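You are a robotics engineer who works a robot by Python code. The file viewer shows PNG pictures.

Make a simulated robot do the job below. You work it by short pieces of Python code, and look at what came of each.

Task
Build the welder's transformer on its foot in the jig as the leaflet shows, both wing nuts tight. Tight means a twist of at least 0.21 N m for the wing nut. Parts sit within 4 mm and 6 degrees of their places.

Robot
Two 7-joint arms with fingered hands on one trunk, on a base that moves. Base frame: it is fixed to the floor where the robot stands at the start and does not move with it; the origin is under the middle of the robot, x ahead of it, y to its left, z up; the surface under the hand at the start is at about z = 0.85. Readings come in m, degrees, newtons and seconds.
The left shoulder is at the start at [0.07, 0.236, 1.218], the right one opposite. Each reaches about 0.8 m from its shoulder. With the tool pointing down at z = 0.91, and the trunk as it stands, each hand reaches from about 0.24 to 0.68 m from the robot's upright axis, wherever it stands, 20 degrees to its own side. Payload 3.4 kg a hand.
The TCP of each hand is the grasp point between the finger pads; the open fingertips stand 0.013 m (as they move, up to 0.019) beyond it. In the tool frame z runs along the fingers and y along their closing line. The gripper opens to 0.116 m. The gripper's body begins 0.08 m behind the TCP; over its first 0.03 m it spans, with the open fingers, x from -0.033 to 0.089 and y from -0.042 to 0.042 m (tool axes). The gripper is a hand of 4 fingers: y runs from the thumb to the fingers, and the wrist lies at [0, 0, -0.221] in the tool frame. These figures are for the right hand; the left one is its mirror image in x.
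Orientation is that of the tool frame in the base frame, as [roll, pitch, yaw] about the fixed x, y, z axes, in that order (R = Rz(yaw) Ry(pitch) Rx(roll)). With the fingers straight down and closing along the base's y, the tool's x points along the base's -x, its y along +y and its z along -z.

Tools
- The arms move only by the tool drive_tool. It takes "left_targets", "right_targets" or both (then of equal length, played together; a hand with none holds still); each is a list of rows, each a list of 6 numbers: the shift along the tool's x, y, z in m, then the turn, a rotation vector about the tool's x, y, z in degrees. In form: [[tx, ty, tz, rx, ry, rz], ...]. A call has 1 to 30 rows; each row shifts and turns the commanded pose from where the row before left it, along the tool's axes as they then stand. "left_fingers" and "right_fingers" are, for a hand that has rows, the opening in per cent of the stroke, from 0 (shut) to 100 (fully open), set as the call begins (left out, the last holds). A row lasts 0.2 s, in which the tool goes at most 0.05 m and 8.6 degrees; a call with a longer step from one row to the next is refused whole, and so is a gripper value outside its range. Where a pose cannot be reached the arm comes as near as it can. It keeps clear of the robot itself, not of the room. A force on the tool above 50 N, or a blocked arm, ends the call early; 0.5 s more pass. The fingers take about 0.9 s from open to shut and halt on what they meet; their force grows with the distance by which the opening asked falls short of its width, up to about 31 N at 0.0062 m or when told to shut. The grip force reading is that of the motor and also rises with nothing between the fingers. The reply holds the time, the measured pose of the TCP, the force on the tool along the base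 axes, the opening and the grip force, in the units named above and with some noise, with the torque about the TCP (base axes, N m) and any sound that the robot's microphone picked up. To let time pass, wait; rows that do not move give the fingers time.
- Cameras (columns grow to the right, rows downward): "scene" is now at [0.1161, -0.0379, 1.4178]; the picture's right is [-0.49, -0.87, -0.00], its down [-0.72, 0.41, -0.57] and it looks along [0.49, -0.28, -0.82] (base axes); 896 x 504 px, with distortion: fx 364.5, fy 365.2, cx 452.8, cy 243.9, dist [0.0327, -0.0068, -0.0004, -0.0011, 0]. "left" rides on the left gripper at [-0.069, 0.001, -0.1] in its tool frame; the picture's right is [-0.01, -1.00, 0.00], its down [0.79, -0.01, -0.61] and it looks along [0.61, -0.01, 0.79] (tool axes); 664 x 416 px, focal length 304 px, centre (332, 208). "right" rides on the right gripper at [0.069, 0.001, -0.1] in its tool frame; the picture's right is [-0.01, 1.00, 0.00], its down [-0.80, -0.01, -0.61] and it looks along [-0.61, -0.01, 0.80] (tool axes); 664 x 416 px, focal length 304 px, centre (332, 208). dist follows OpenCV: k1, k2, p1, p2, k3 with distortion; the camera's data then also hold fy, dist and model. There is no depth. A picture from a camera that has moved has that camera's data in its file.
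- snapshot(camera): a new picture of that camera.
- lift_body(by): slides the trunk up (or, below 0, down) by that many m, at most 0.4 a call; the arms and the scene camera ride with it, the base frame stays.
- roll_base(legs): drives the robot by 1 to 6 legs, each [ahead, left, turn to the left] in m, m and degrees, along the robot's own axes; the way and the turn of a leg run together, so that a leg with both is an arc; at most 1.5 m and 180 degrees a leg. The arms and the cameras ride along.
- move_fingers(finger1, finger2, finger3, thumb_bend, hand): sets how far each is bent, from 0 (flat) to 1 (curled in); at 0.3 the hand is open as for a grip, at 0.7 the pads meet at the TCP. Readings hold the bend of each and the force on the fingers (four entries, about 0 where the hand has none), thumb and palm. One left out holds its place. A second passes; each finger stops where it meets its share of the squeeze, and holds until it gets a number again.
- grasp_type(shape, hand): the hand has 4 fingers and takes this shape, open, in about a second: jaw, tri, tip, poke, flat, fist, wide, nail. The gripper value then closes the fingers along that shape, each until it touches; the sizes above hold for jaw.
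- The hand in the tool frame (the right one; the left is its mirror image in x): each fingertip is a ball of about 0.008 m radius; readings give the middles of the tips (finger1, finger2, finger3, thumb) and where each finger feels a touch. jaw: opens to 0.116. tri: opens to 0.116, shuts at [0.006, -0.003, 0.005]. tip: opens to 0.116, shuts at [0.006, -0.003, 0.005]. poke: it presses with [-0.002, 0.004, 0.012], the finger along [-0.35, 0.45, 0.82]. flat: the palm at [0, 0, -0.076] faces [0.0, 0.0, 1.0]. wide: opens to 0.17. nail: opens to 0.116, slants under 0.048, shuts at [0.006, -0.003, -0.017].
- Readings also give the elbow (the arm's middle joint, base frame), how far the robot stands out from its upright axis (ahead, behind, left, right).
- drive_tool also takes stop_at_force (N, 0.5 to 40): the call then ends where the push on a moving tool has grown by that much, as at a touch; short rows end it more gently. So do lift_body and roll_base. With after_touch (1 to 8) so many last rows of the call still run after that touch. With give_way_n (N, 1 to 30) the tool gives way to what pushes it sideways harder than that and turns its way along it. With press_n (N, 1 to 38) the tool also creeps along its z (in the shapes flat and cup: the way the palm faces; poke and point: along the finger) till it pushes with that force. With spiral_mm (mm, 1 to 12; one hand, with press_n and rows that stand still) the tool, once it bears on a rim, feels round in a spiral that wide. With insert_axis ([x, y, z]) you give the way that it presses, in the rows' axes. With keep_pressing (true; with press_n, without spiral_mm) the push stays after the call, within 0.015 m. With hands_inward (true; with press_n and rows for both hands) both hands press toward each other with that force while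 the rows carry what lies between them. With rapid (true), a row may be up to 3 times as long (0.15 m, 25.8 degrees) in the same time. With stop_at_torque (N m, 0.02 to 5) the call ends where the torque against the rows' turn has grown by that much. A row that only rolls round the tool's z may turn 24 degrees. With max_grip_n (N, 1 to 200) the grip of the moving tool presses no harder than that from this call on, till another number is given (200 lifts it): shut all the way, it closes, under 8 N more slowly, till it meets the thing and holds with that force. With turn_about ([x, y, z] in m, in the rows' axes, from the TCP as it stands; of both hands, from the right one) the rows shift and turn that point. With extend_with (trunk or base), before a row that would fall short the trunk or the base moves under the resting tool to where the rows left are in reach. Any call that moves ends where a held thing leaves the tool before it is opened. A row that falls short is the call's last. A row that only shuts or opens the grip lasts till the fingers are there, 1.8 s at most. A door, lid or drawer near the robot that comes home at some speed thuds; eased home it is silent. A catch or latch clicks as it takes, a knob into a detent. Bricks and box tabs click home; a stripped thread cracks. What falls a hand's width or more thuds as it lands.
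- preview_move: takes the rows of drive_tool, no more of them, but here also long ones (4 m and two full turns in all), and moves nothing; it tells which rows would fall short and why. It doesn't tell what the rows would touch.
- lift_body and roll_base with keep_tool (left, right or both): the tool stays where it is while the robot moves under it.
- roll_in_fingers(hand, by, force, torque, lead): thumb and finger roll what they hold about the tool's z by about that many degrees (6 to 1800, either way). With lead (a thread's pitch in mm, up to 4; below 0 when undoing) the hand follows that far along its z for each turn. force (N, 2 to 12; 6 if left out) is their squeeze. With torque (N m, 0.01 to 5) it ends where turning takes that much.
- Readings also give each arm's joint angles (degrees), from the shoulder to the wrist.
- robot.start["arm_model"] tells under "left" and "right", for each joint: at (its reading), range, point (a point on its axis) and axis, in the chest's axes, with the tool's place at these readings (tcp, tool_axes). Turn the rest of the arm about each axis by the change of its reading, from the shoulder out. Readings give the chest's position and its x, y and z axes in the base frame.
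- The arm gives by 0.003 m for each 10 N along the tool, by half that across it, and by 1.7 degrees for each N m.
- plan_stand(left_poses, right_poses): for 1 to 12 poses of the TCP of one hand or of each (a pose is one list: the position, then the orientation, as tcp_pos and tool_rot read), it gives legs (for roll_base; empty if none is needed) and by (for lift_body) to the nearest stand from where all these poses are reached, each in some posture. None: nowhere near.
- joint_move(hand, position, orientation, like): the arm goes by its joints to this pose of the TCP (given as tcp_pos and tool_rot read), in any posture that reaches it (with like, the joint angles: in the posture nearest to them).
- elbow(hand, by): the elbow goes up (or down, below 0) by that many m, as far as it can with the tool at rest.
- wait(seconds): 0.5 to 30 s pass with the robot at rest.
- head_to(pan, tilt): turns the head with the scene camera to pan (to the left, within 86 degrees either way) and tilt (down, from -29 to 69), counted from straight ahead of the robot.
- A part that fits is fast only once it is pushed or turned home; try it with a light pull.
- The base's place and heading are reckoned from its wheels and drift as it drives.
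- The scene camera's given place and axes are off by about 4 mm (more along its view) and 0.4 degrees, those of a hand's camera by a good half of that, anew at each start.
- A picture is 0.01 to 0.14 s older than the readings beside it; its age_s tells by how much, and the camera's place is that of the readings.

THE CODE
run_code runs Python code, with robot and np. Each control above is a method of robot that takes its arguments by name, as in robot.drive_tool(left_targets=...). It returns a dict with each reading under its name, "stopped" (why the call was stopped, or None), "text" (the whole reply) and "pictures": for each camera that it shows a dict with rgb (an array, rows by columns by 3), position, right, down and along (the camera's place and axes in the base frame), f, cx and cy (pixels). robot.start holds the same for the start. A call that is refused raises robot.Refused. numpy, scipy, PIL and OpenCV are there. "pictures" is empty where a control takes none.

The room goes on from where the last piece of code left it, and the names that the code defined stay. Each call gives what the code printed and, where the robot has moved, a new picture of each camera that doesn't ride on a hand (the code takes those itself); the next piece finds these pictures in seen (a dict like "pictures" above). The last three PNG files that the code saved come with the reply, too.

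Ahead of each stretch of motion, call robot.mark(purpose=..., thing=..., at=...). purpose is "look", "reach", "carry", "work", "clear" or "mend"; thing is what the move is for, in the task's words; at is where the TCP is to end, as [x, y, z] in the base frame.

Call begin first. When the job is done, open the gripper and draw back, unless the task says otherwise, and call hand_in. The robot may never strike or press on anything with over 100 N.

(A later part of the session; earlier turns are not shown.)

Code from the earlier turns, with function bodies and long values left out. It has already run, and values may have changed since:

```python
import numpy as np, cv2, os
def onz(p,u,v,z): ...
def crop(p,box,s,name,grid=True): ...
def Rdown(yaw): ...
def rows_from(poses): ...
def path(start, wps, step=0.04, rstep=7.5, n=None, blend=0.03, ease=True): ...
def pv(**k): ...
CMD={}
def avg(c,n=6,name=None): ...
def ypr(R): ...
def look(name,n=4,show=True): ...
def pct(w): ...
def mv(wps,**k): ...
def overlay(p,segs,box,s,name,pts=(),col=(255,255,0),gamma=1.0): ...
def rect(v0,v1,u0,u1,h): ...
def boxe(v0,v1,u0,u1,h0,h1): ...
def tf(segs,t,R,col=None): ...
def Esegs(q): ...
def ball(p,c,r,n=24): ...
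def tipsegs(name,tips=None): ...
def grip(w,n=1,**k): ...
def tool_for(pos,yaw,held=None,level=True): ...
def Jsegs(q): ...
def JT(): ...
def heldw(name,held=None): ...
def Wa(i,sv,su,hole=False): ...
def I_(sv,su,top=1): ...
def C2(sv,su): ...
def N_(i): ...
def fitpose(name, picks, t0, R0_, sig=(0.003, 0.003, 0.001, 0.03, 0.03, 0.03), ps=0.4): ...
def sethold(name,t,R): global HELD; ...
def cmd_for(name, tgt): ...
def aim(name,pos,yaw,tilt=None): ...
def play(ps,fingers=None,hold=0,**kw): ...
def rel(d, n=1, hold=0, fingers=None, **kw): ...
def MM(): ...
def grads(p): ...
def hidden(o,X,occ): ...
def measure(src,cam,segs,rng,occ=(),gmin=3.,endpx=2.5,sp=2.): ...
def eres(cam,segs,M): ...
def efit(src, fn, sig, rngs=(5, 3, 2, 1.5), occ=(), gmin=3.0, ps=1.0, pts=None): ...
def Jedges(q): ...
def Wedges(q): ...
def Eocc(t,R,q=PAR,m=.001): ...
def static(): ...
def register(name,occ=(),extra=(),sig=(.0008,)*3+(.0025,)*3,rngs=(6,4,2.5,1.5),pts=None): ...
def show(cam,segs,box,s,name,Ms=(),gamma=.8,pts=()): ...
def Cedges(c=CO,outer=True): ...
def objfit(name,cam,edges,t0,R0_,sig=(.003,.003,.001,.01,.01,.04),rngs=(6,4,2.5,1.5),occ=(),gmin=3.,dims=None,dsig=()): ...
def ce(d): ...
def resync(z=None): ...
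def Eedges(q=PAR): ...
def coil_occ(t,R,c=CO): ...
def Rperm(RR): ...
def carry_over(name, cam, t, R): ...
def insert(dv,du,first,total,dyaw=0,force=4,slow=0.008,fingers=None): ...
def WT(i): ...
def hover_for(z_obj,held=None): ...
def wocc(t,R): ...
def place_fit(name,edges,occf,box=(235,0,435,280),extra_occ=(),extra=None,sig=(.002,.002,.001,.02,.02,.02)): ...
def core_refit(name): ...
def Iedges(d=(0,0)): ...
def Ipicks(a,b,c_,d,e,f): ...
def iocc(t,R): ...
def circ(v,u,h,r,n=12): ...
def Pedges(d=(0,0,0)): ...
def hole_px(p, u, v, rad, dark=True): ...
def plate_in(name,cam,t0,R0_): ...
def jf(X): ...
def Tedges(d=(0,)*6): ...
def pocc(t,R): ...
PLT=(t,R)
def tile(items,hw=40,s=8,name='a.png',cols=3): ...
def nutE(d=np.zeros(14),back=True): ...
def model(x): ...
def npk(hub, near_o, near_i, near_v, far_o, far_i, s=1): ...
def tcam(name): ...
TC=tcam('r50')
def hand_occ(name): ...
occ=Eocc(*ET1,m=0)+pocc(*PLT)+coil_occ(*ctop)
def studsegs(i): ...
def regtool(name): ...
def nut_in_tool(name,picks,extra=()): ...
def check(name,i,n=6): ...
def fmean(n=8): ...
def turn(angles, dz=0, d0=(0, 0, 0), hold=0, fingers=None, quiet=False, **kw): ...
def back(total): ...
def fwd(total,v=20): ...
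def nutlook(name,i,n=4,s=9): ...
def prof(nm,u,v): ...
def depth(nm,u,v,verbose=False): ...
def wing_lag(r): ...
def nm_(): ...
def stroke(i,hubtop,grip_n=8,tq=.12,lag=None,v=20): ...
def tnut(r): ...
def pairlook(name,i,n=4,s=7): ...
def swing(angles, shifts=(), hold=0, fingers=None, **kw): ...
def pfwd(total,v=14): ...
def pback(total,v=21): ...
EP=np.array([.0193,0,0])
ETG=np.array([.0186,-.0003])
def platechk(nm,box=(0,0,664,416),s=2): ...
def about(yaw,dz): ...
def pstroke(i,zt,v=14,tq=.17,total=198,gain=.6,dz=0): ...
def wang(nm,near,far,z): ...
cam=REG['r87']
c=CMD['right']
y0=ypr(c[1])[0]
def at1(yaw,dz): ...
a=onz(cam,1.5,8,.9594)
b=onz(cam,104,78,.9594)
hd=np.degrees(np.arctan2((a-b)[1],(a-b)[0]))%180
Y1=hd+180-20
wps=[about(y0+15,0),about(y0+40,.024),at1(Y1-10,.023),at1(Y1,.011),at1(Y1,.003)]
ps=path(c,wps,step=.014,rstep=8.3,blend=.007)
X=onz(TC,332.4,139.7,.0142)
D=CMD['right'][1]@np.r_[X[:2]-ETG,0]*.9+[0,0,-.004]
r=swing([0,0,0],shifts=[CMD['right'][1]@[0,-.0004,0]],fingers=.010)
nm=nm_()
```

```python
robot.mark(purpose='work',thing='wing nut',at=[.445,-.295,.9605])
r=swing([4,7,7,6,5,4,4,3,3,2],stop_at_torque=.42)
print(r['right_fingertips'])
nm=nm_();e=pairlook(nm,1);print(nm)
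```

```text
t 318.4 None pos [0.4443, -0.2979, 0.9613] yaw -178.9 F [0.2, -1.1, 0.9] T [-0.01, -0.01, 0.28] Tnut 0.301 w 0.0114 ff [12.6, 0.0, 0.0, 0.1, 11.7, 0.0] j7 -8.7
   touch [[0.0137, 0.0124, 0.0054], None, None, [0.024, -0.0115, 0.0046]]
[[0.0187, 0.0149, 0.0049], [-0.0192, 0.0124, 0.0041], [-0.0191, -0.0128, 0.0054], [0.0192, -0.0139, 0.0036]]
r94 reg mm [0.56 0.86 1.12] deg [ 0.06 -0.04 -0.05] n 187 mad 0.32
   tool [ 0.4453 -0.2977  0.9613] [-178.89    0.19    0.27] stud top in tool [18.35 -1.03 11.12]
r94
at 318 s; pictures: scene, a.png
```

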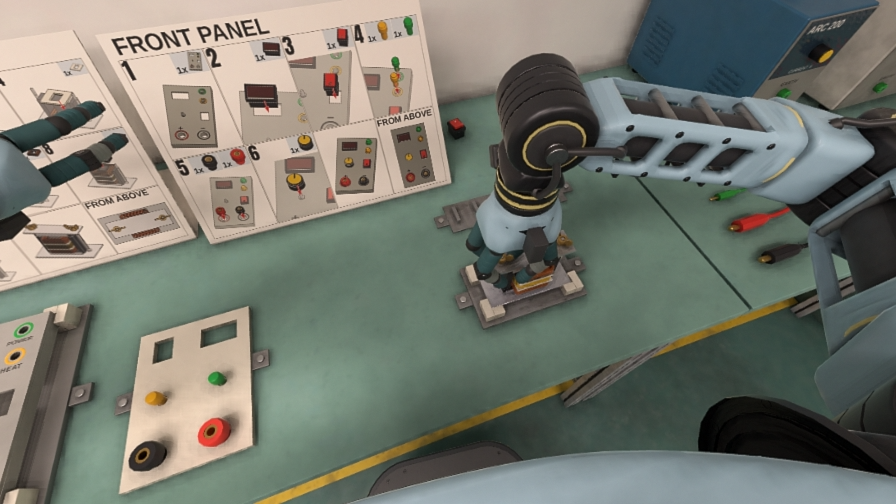

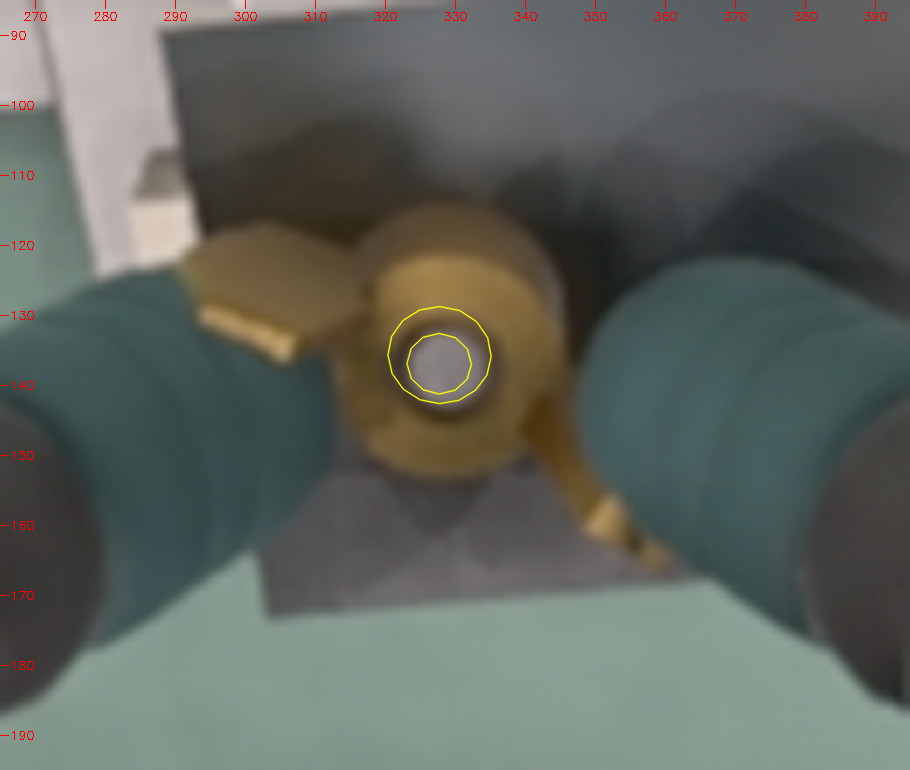

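```python
wang('r94',(293.5,130),(359.5,165.5),.0019)
r=swing([2,3,3,2],hold=2,stop_at_torque=.14)
nm=nm_();e=pairlook(nm,1);print(nm)
```

```text
r94 alpha -58.9 wing heading 60.1
t 319.7 None pos [0.4445, -0.2951, 0.9617] yaw 171.3 F [1.3, -0.1, -1.2] T [0.02, -0.02, 0.31] Tnut 0.308 w 0.0098 ff [13.8, 0.0, 0.0, 0.0, 13.1, 0.1] j7 1.6
   touch [[0.014, 0.012, 0.0051], None, None, [0.023, -0.0118, 0.0051]]
r95 reg mm [ 0.88 -0.11  0.09] deg [-0.02  0.03 -0.  ] n 234 mad 0.3
   tool [ 0.4466 -0.2946  0.9621] [171.15   0.07   0.01] stud top in tool [17.09 -1.07 11.89]
r95
at 320 s; pictures: scene, a.png
```

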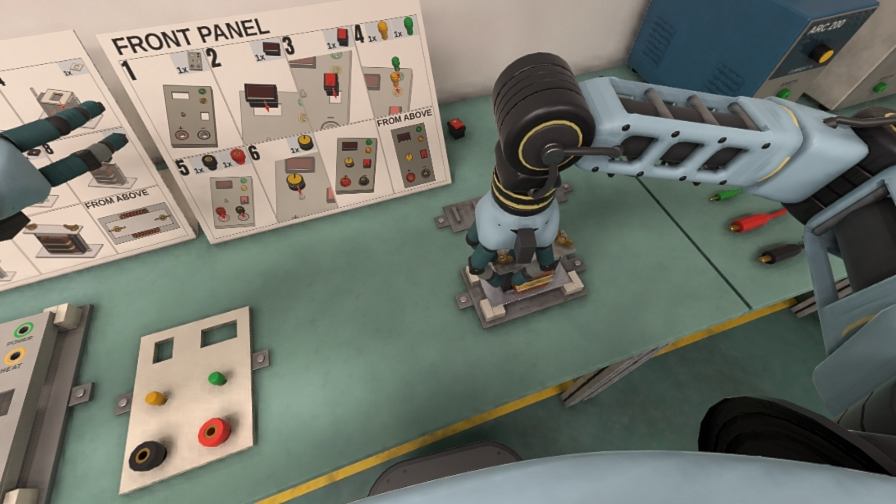

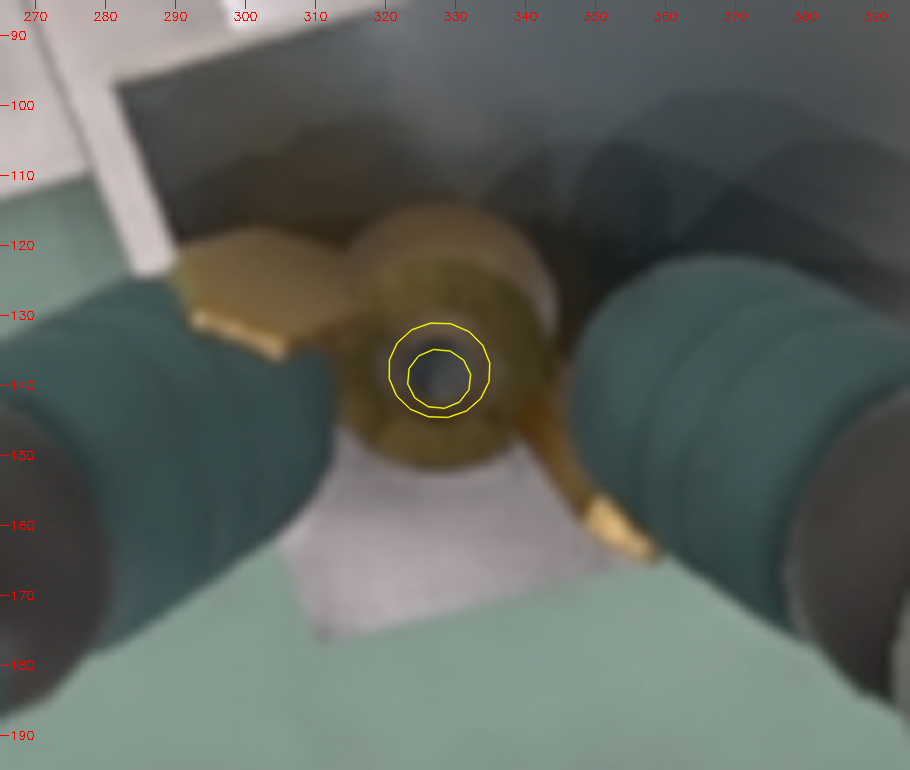

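```python
t,R=regtool('r95');CMD['right']=(t.copy(),Rdown(ypr(R)[0]));c=CMD['right'];y0=ypr(c[1])[0];A=c[0]+c[1]@EP
end=np.array([.565,-.335,1.045])
wps=[about(y0+9,0),about(y0+15,.035),(end,Rdown(187))]
ps=path(c,wps,step=.025,rstep=6,blend=.012)
rw=rows_from(ps);t_=pv(right_targets=rw);print(len(rw),t_,[q[0].round(3) for q in ps[:5]])
robot.mark(purpose='clear',thing='wing nut',at=[float(x) for x in end])
r=play(ps,fingers=.116,hold=1)
nm=nm_();p=look(nm,8);print(nm)
cam=register(nm,occ=occ,sig=(.002,)*3+(.002,)*3)
tP,RP,M,sg=objfit(nm,cam,Pedges(),*PLT,sig=(.002,.002,.001,.02,.01,.03),rngs=(4,2.5,1.5))
show(cam,[],(230,130,430,270),6,'a.png',gamma=.9);show(cam,static()+tf(Pedges(),*PLT)+studsegs(0)+studsegs(1),(230,130,430,270),6,'b.png',gamma=.9)
s_=avg('scene',8,'sEnd');crop(s_,(440,205,610,340),7,'c.png')
```

```text
10 every row is in reach [array([ 0.447, -0.295,  0.962]), array([ 0.446, -0.296,  0.962]), array([ 0.446, -0.297,  0.963]), array([ 0.446, -0.299,  0.979]), array([ 0.452, -0.301,  0.999])]
t 322.2 stopped None
right pos [0.5621, -0.3364, 1.0462] rot [-179.8, 0.1, 6.3] F [-0.2, -0.5, 0.4] T [0.02, -0.01, 0.0] w 0.1155 gf 0.1 ff [0.0, 0.0, 0.0, 0.0, 0.0, 0.1] q [94.3, 44.1, -76.7, 102.9, -83.0, 104.9, -36.5]
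  >> right joints allow a turn about the tool's z of: [210.0, -130.0]
r96 tool from cam [ 0.564  -0.3354  1.0438] [-173.69   -0.13    0.19]
r96
r96 reg mm [-0.13 -0.58  0.62] deg [-0.01  0.01  0.03] n 78 mad 0.1
obj [ 0.4682 -0.3401  0.9428] yaw 6.47 lean [ 0.12 -0.24] | shift [-0.37  0.44 -0.44] [-0.12 -0.02 -0.3 ] dims [] sd [0.65 0.39 0.81] [0.86 0.41 0.72] n 112 mad 0.1
at 322 s; pictures: scene, a.png, b.png, c.png
```

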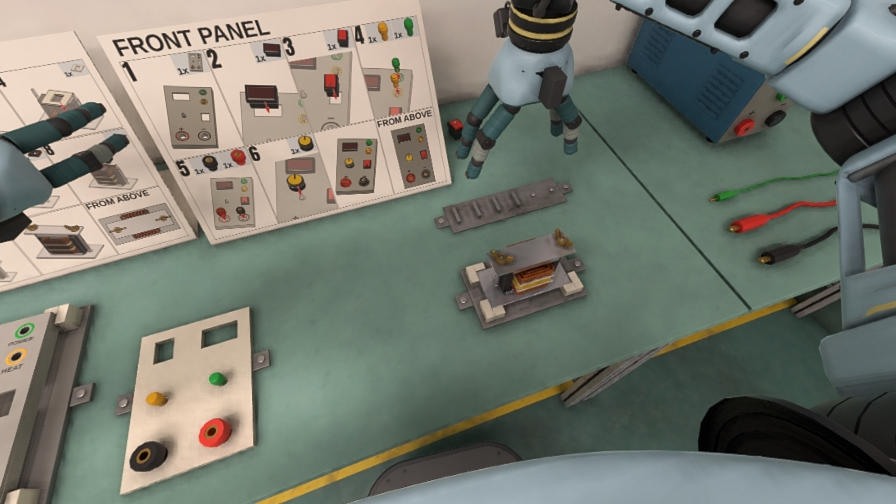

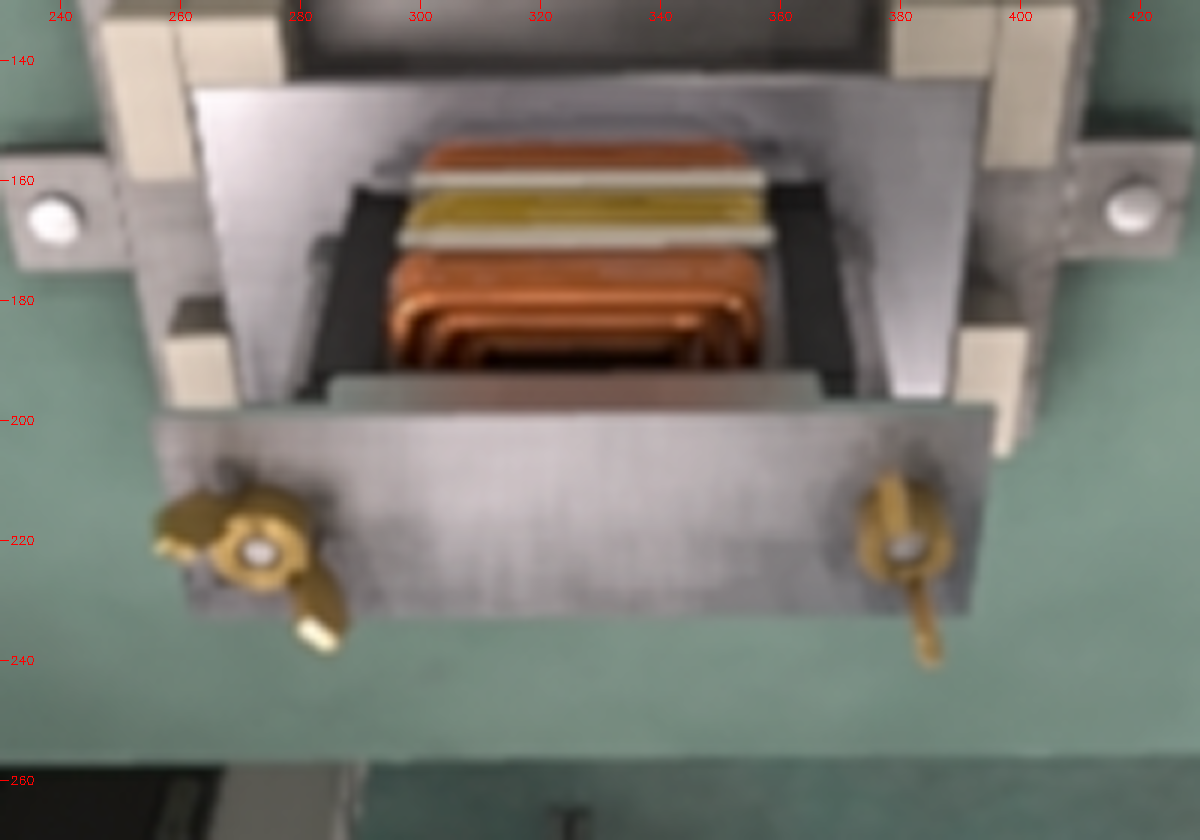

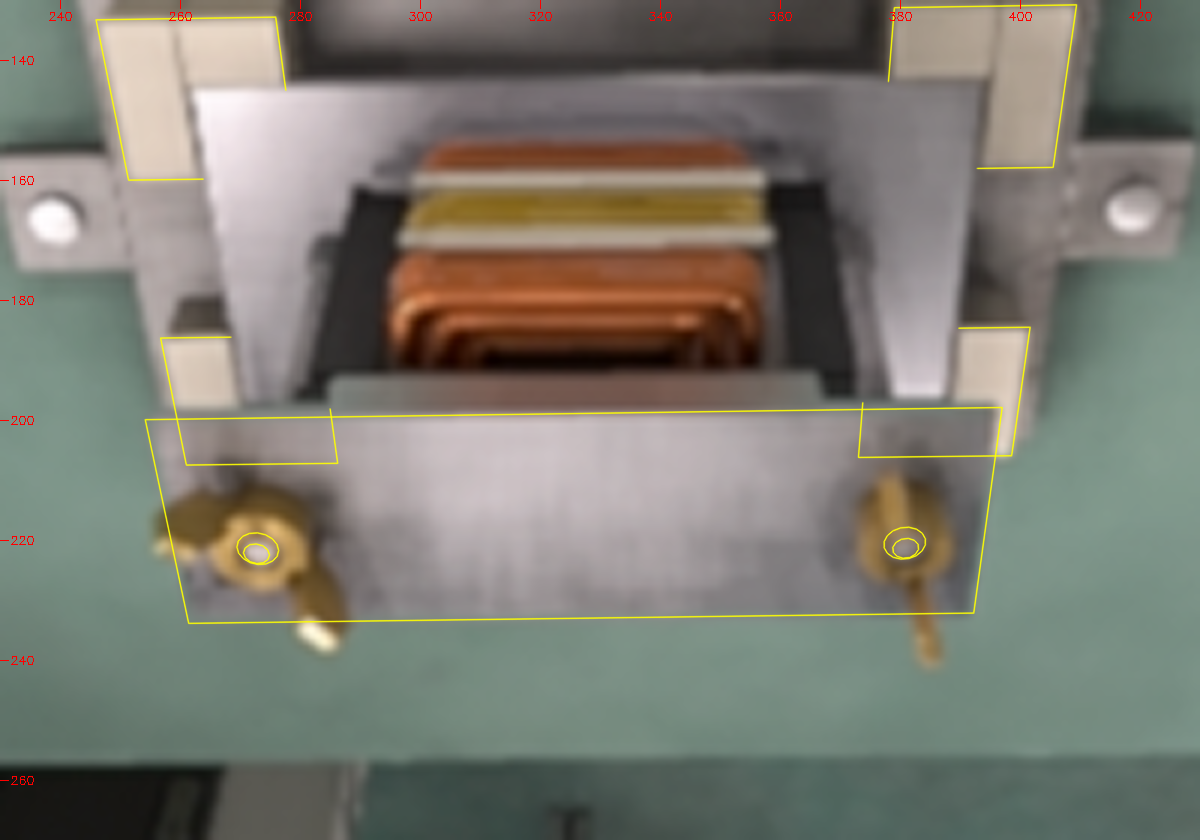

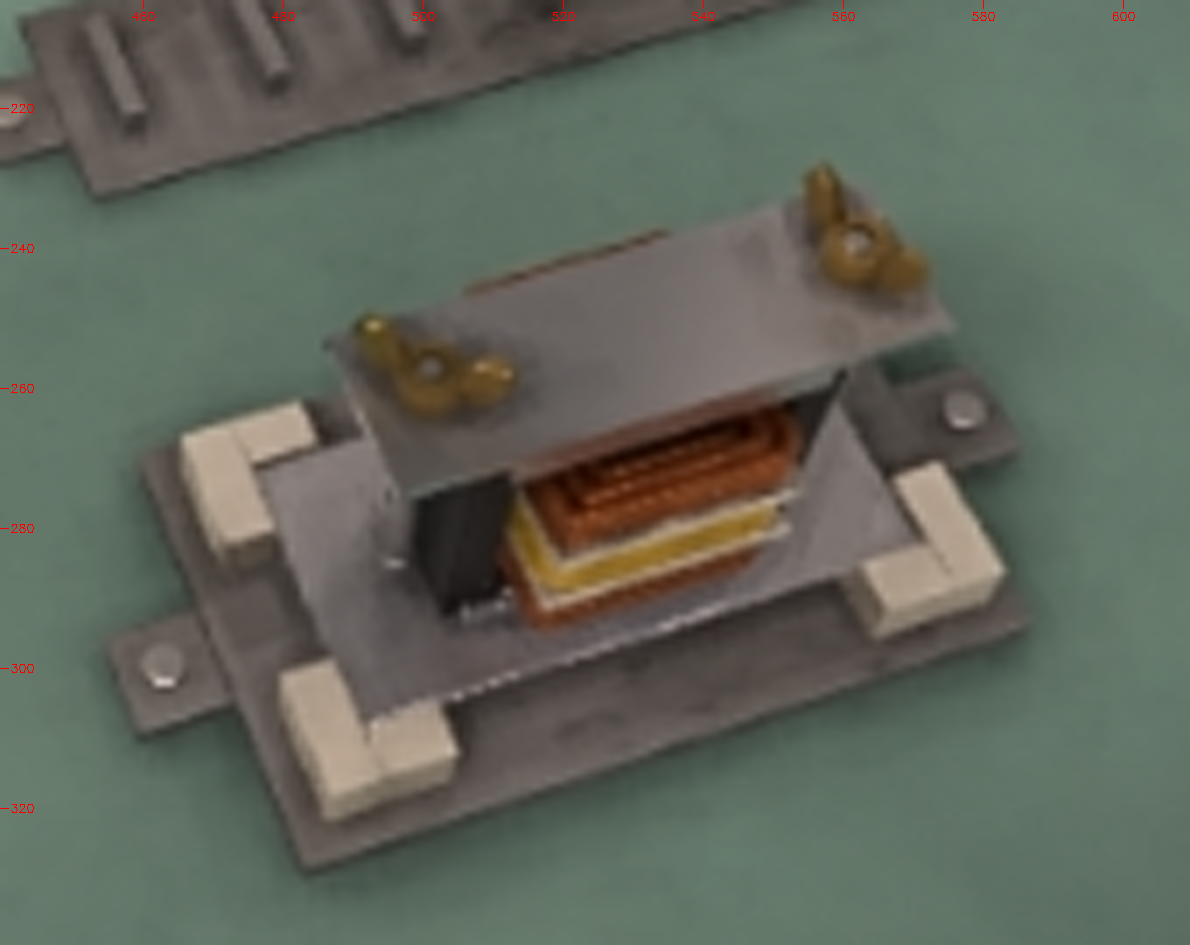

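Request:
hand_in()

```text
Handed in.
```

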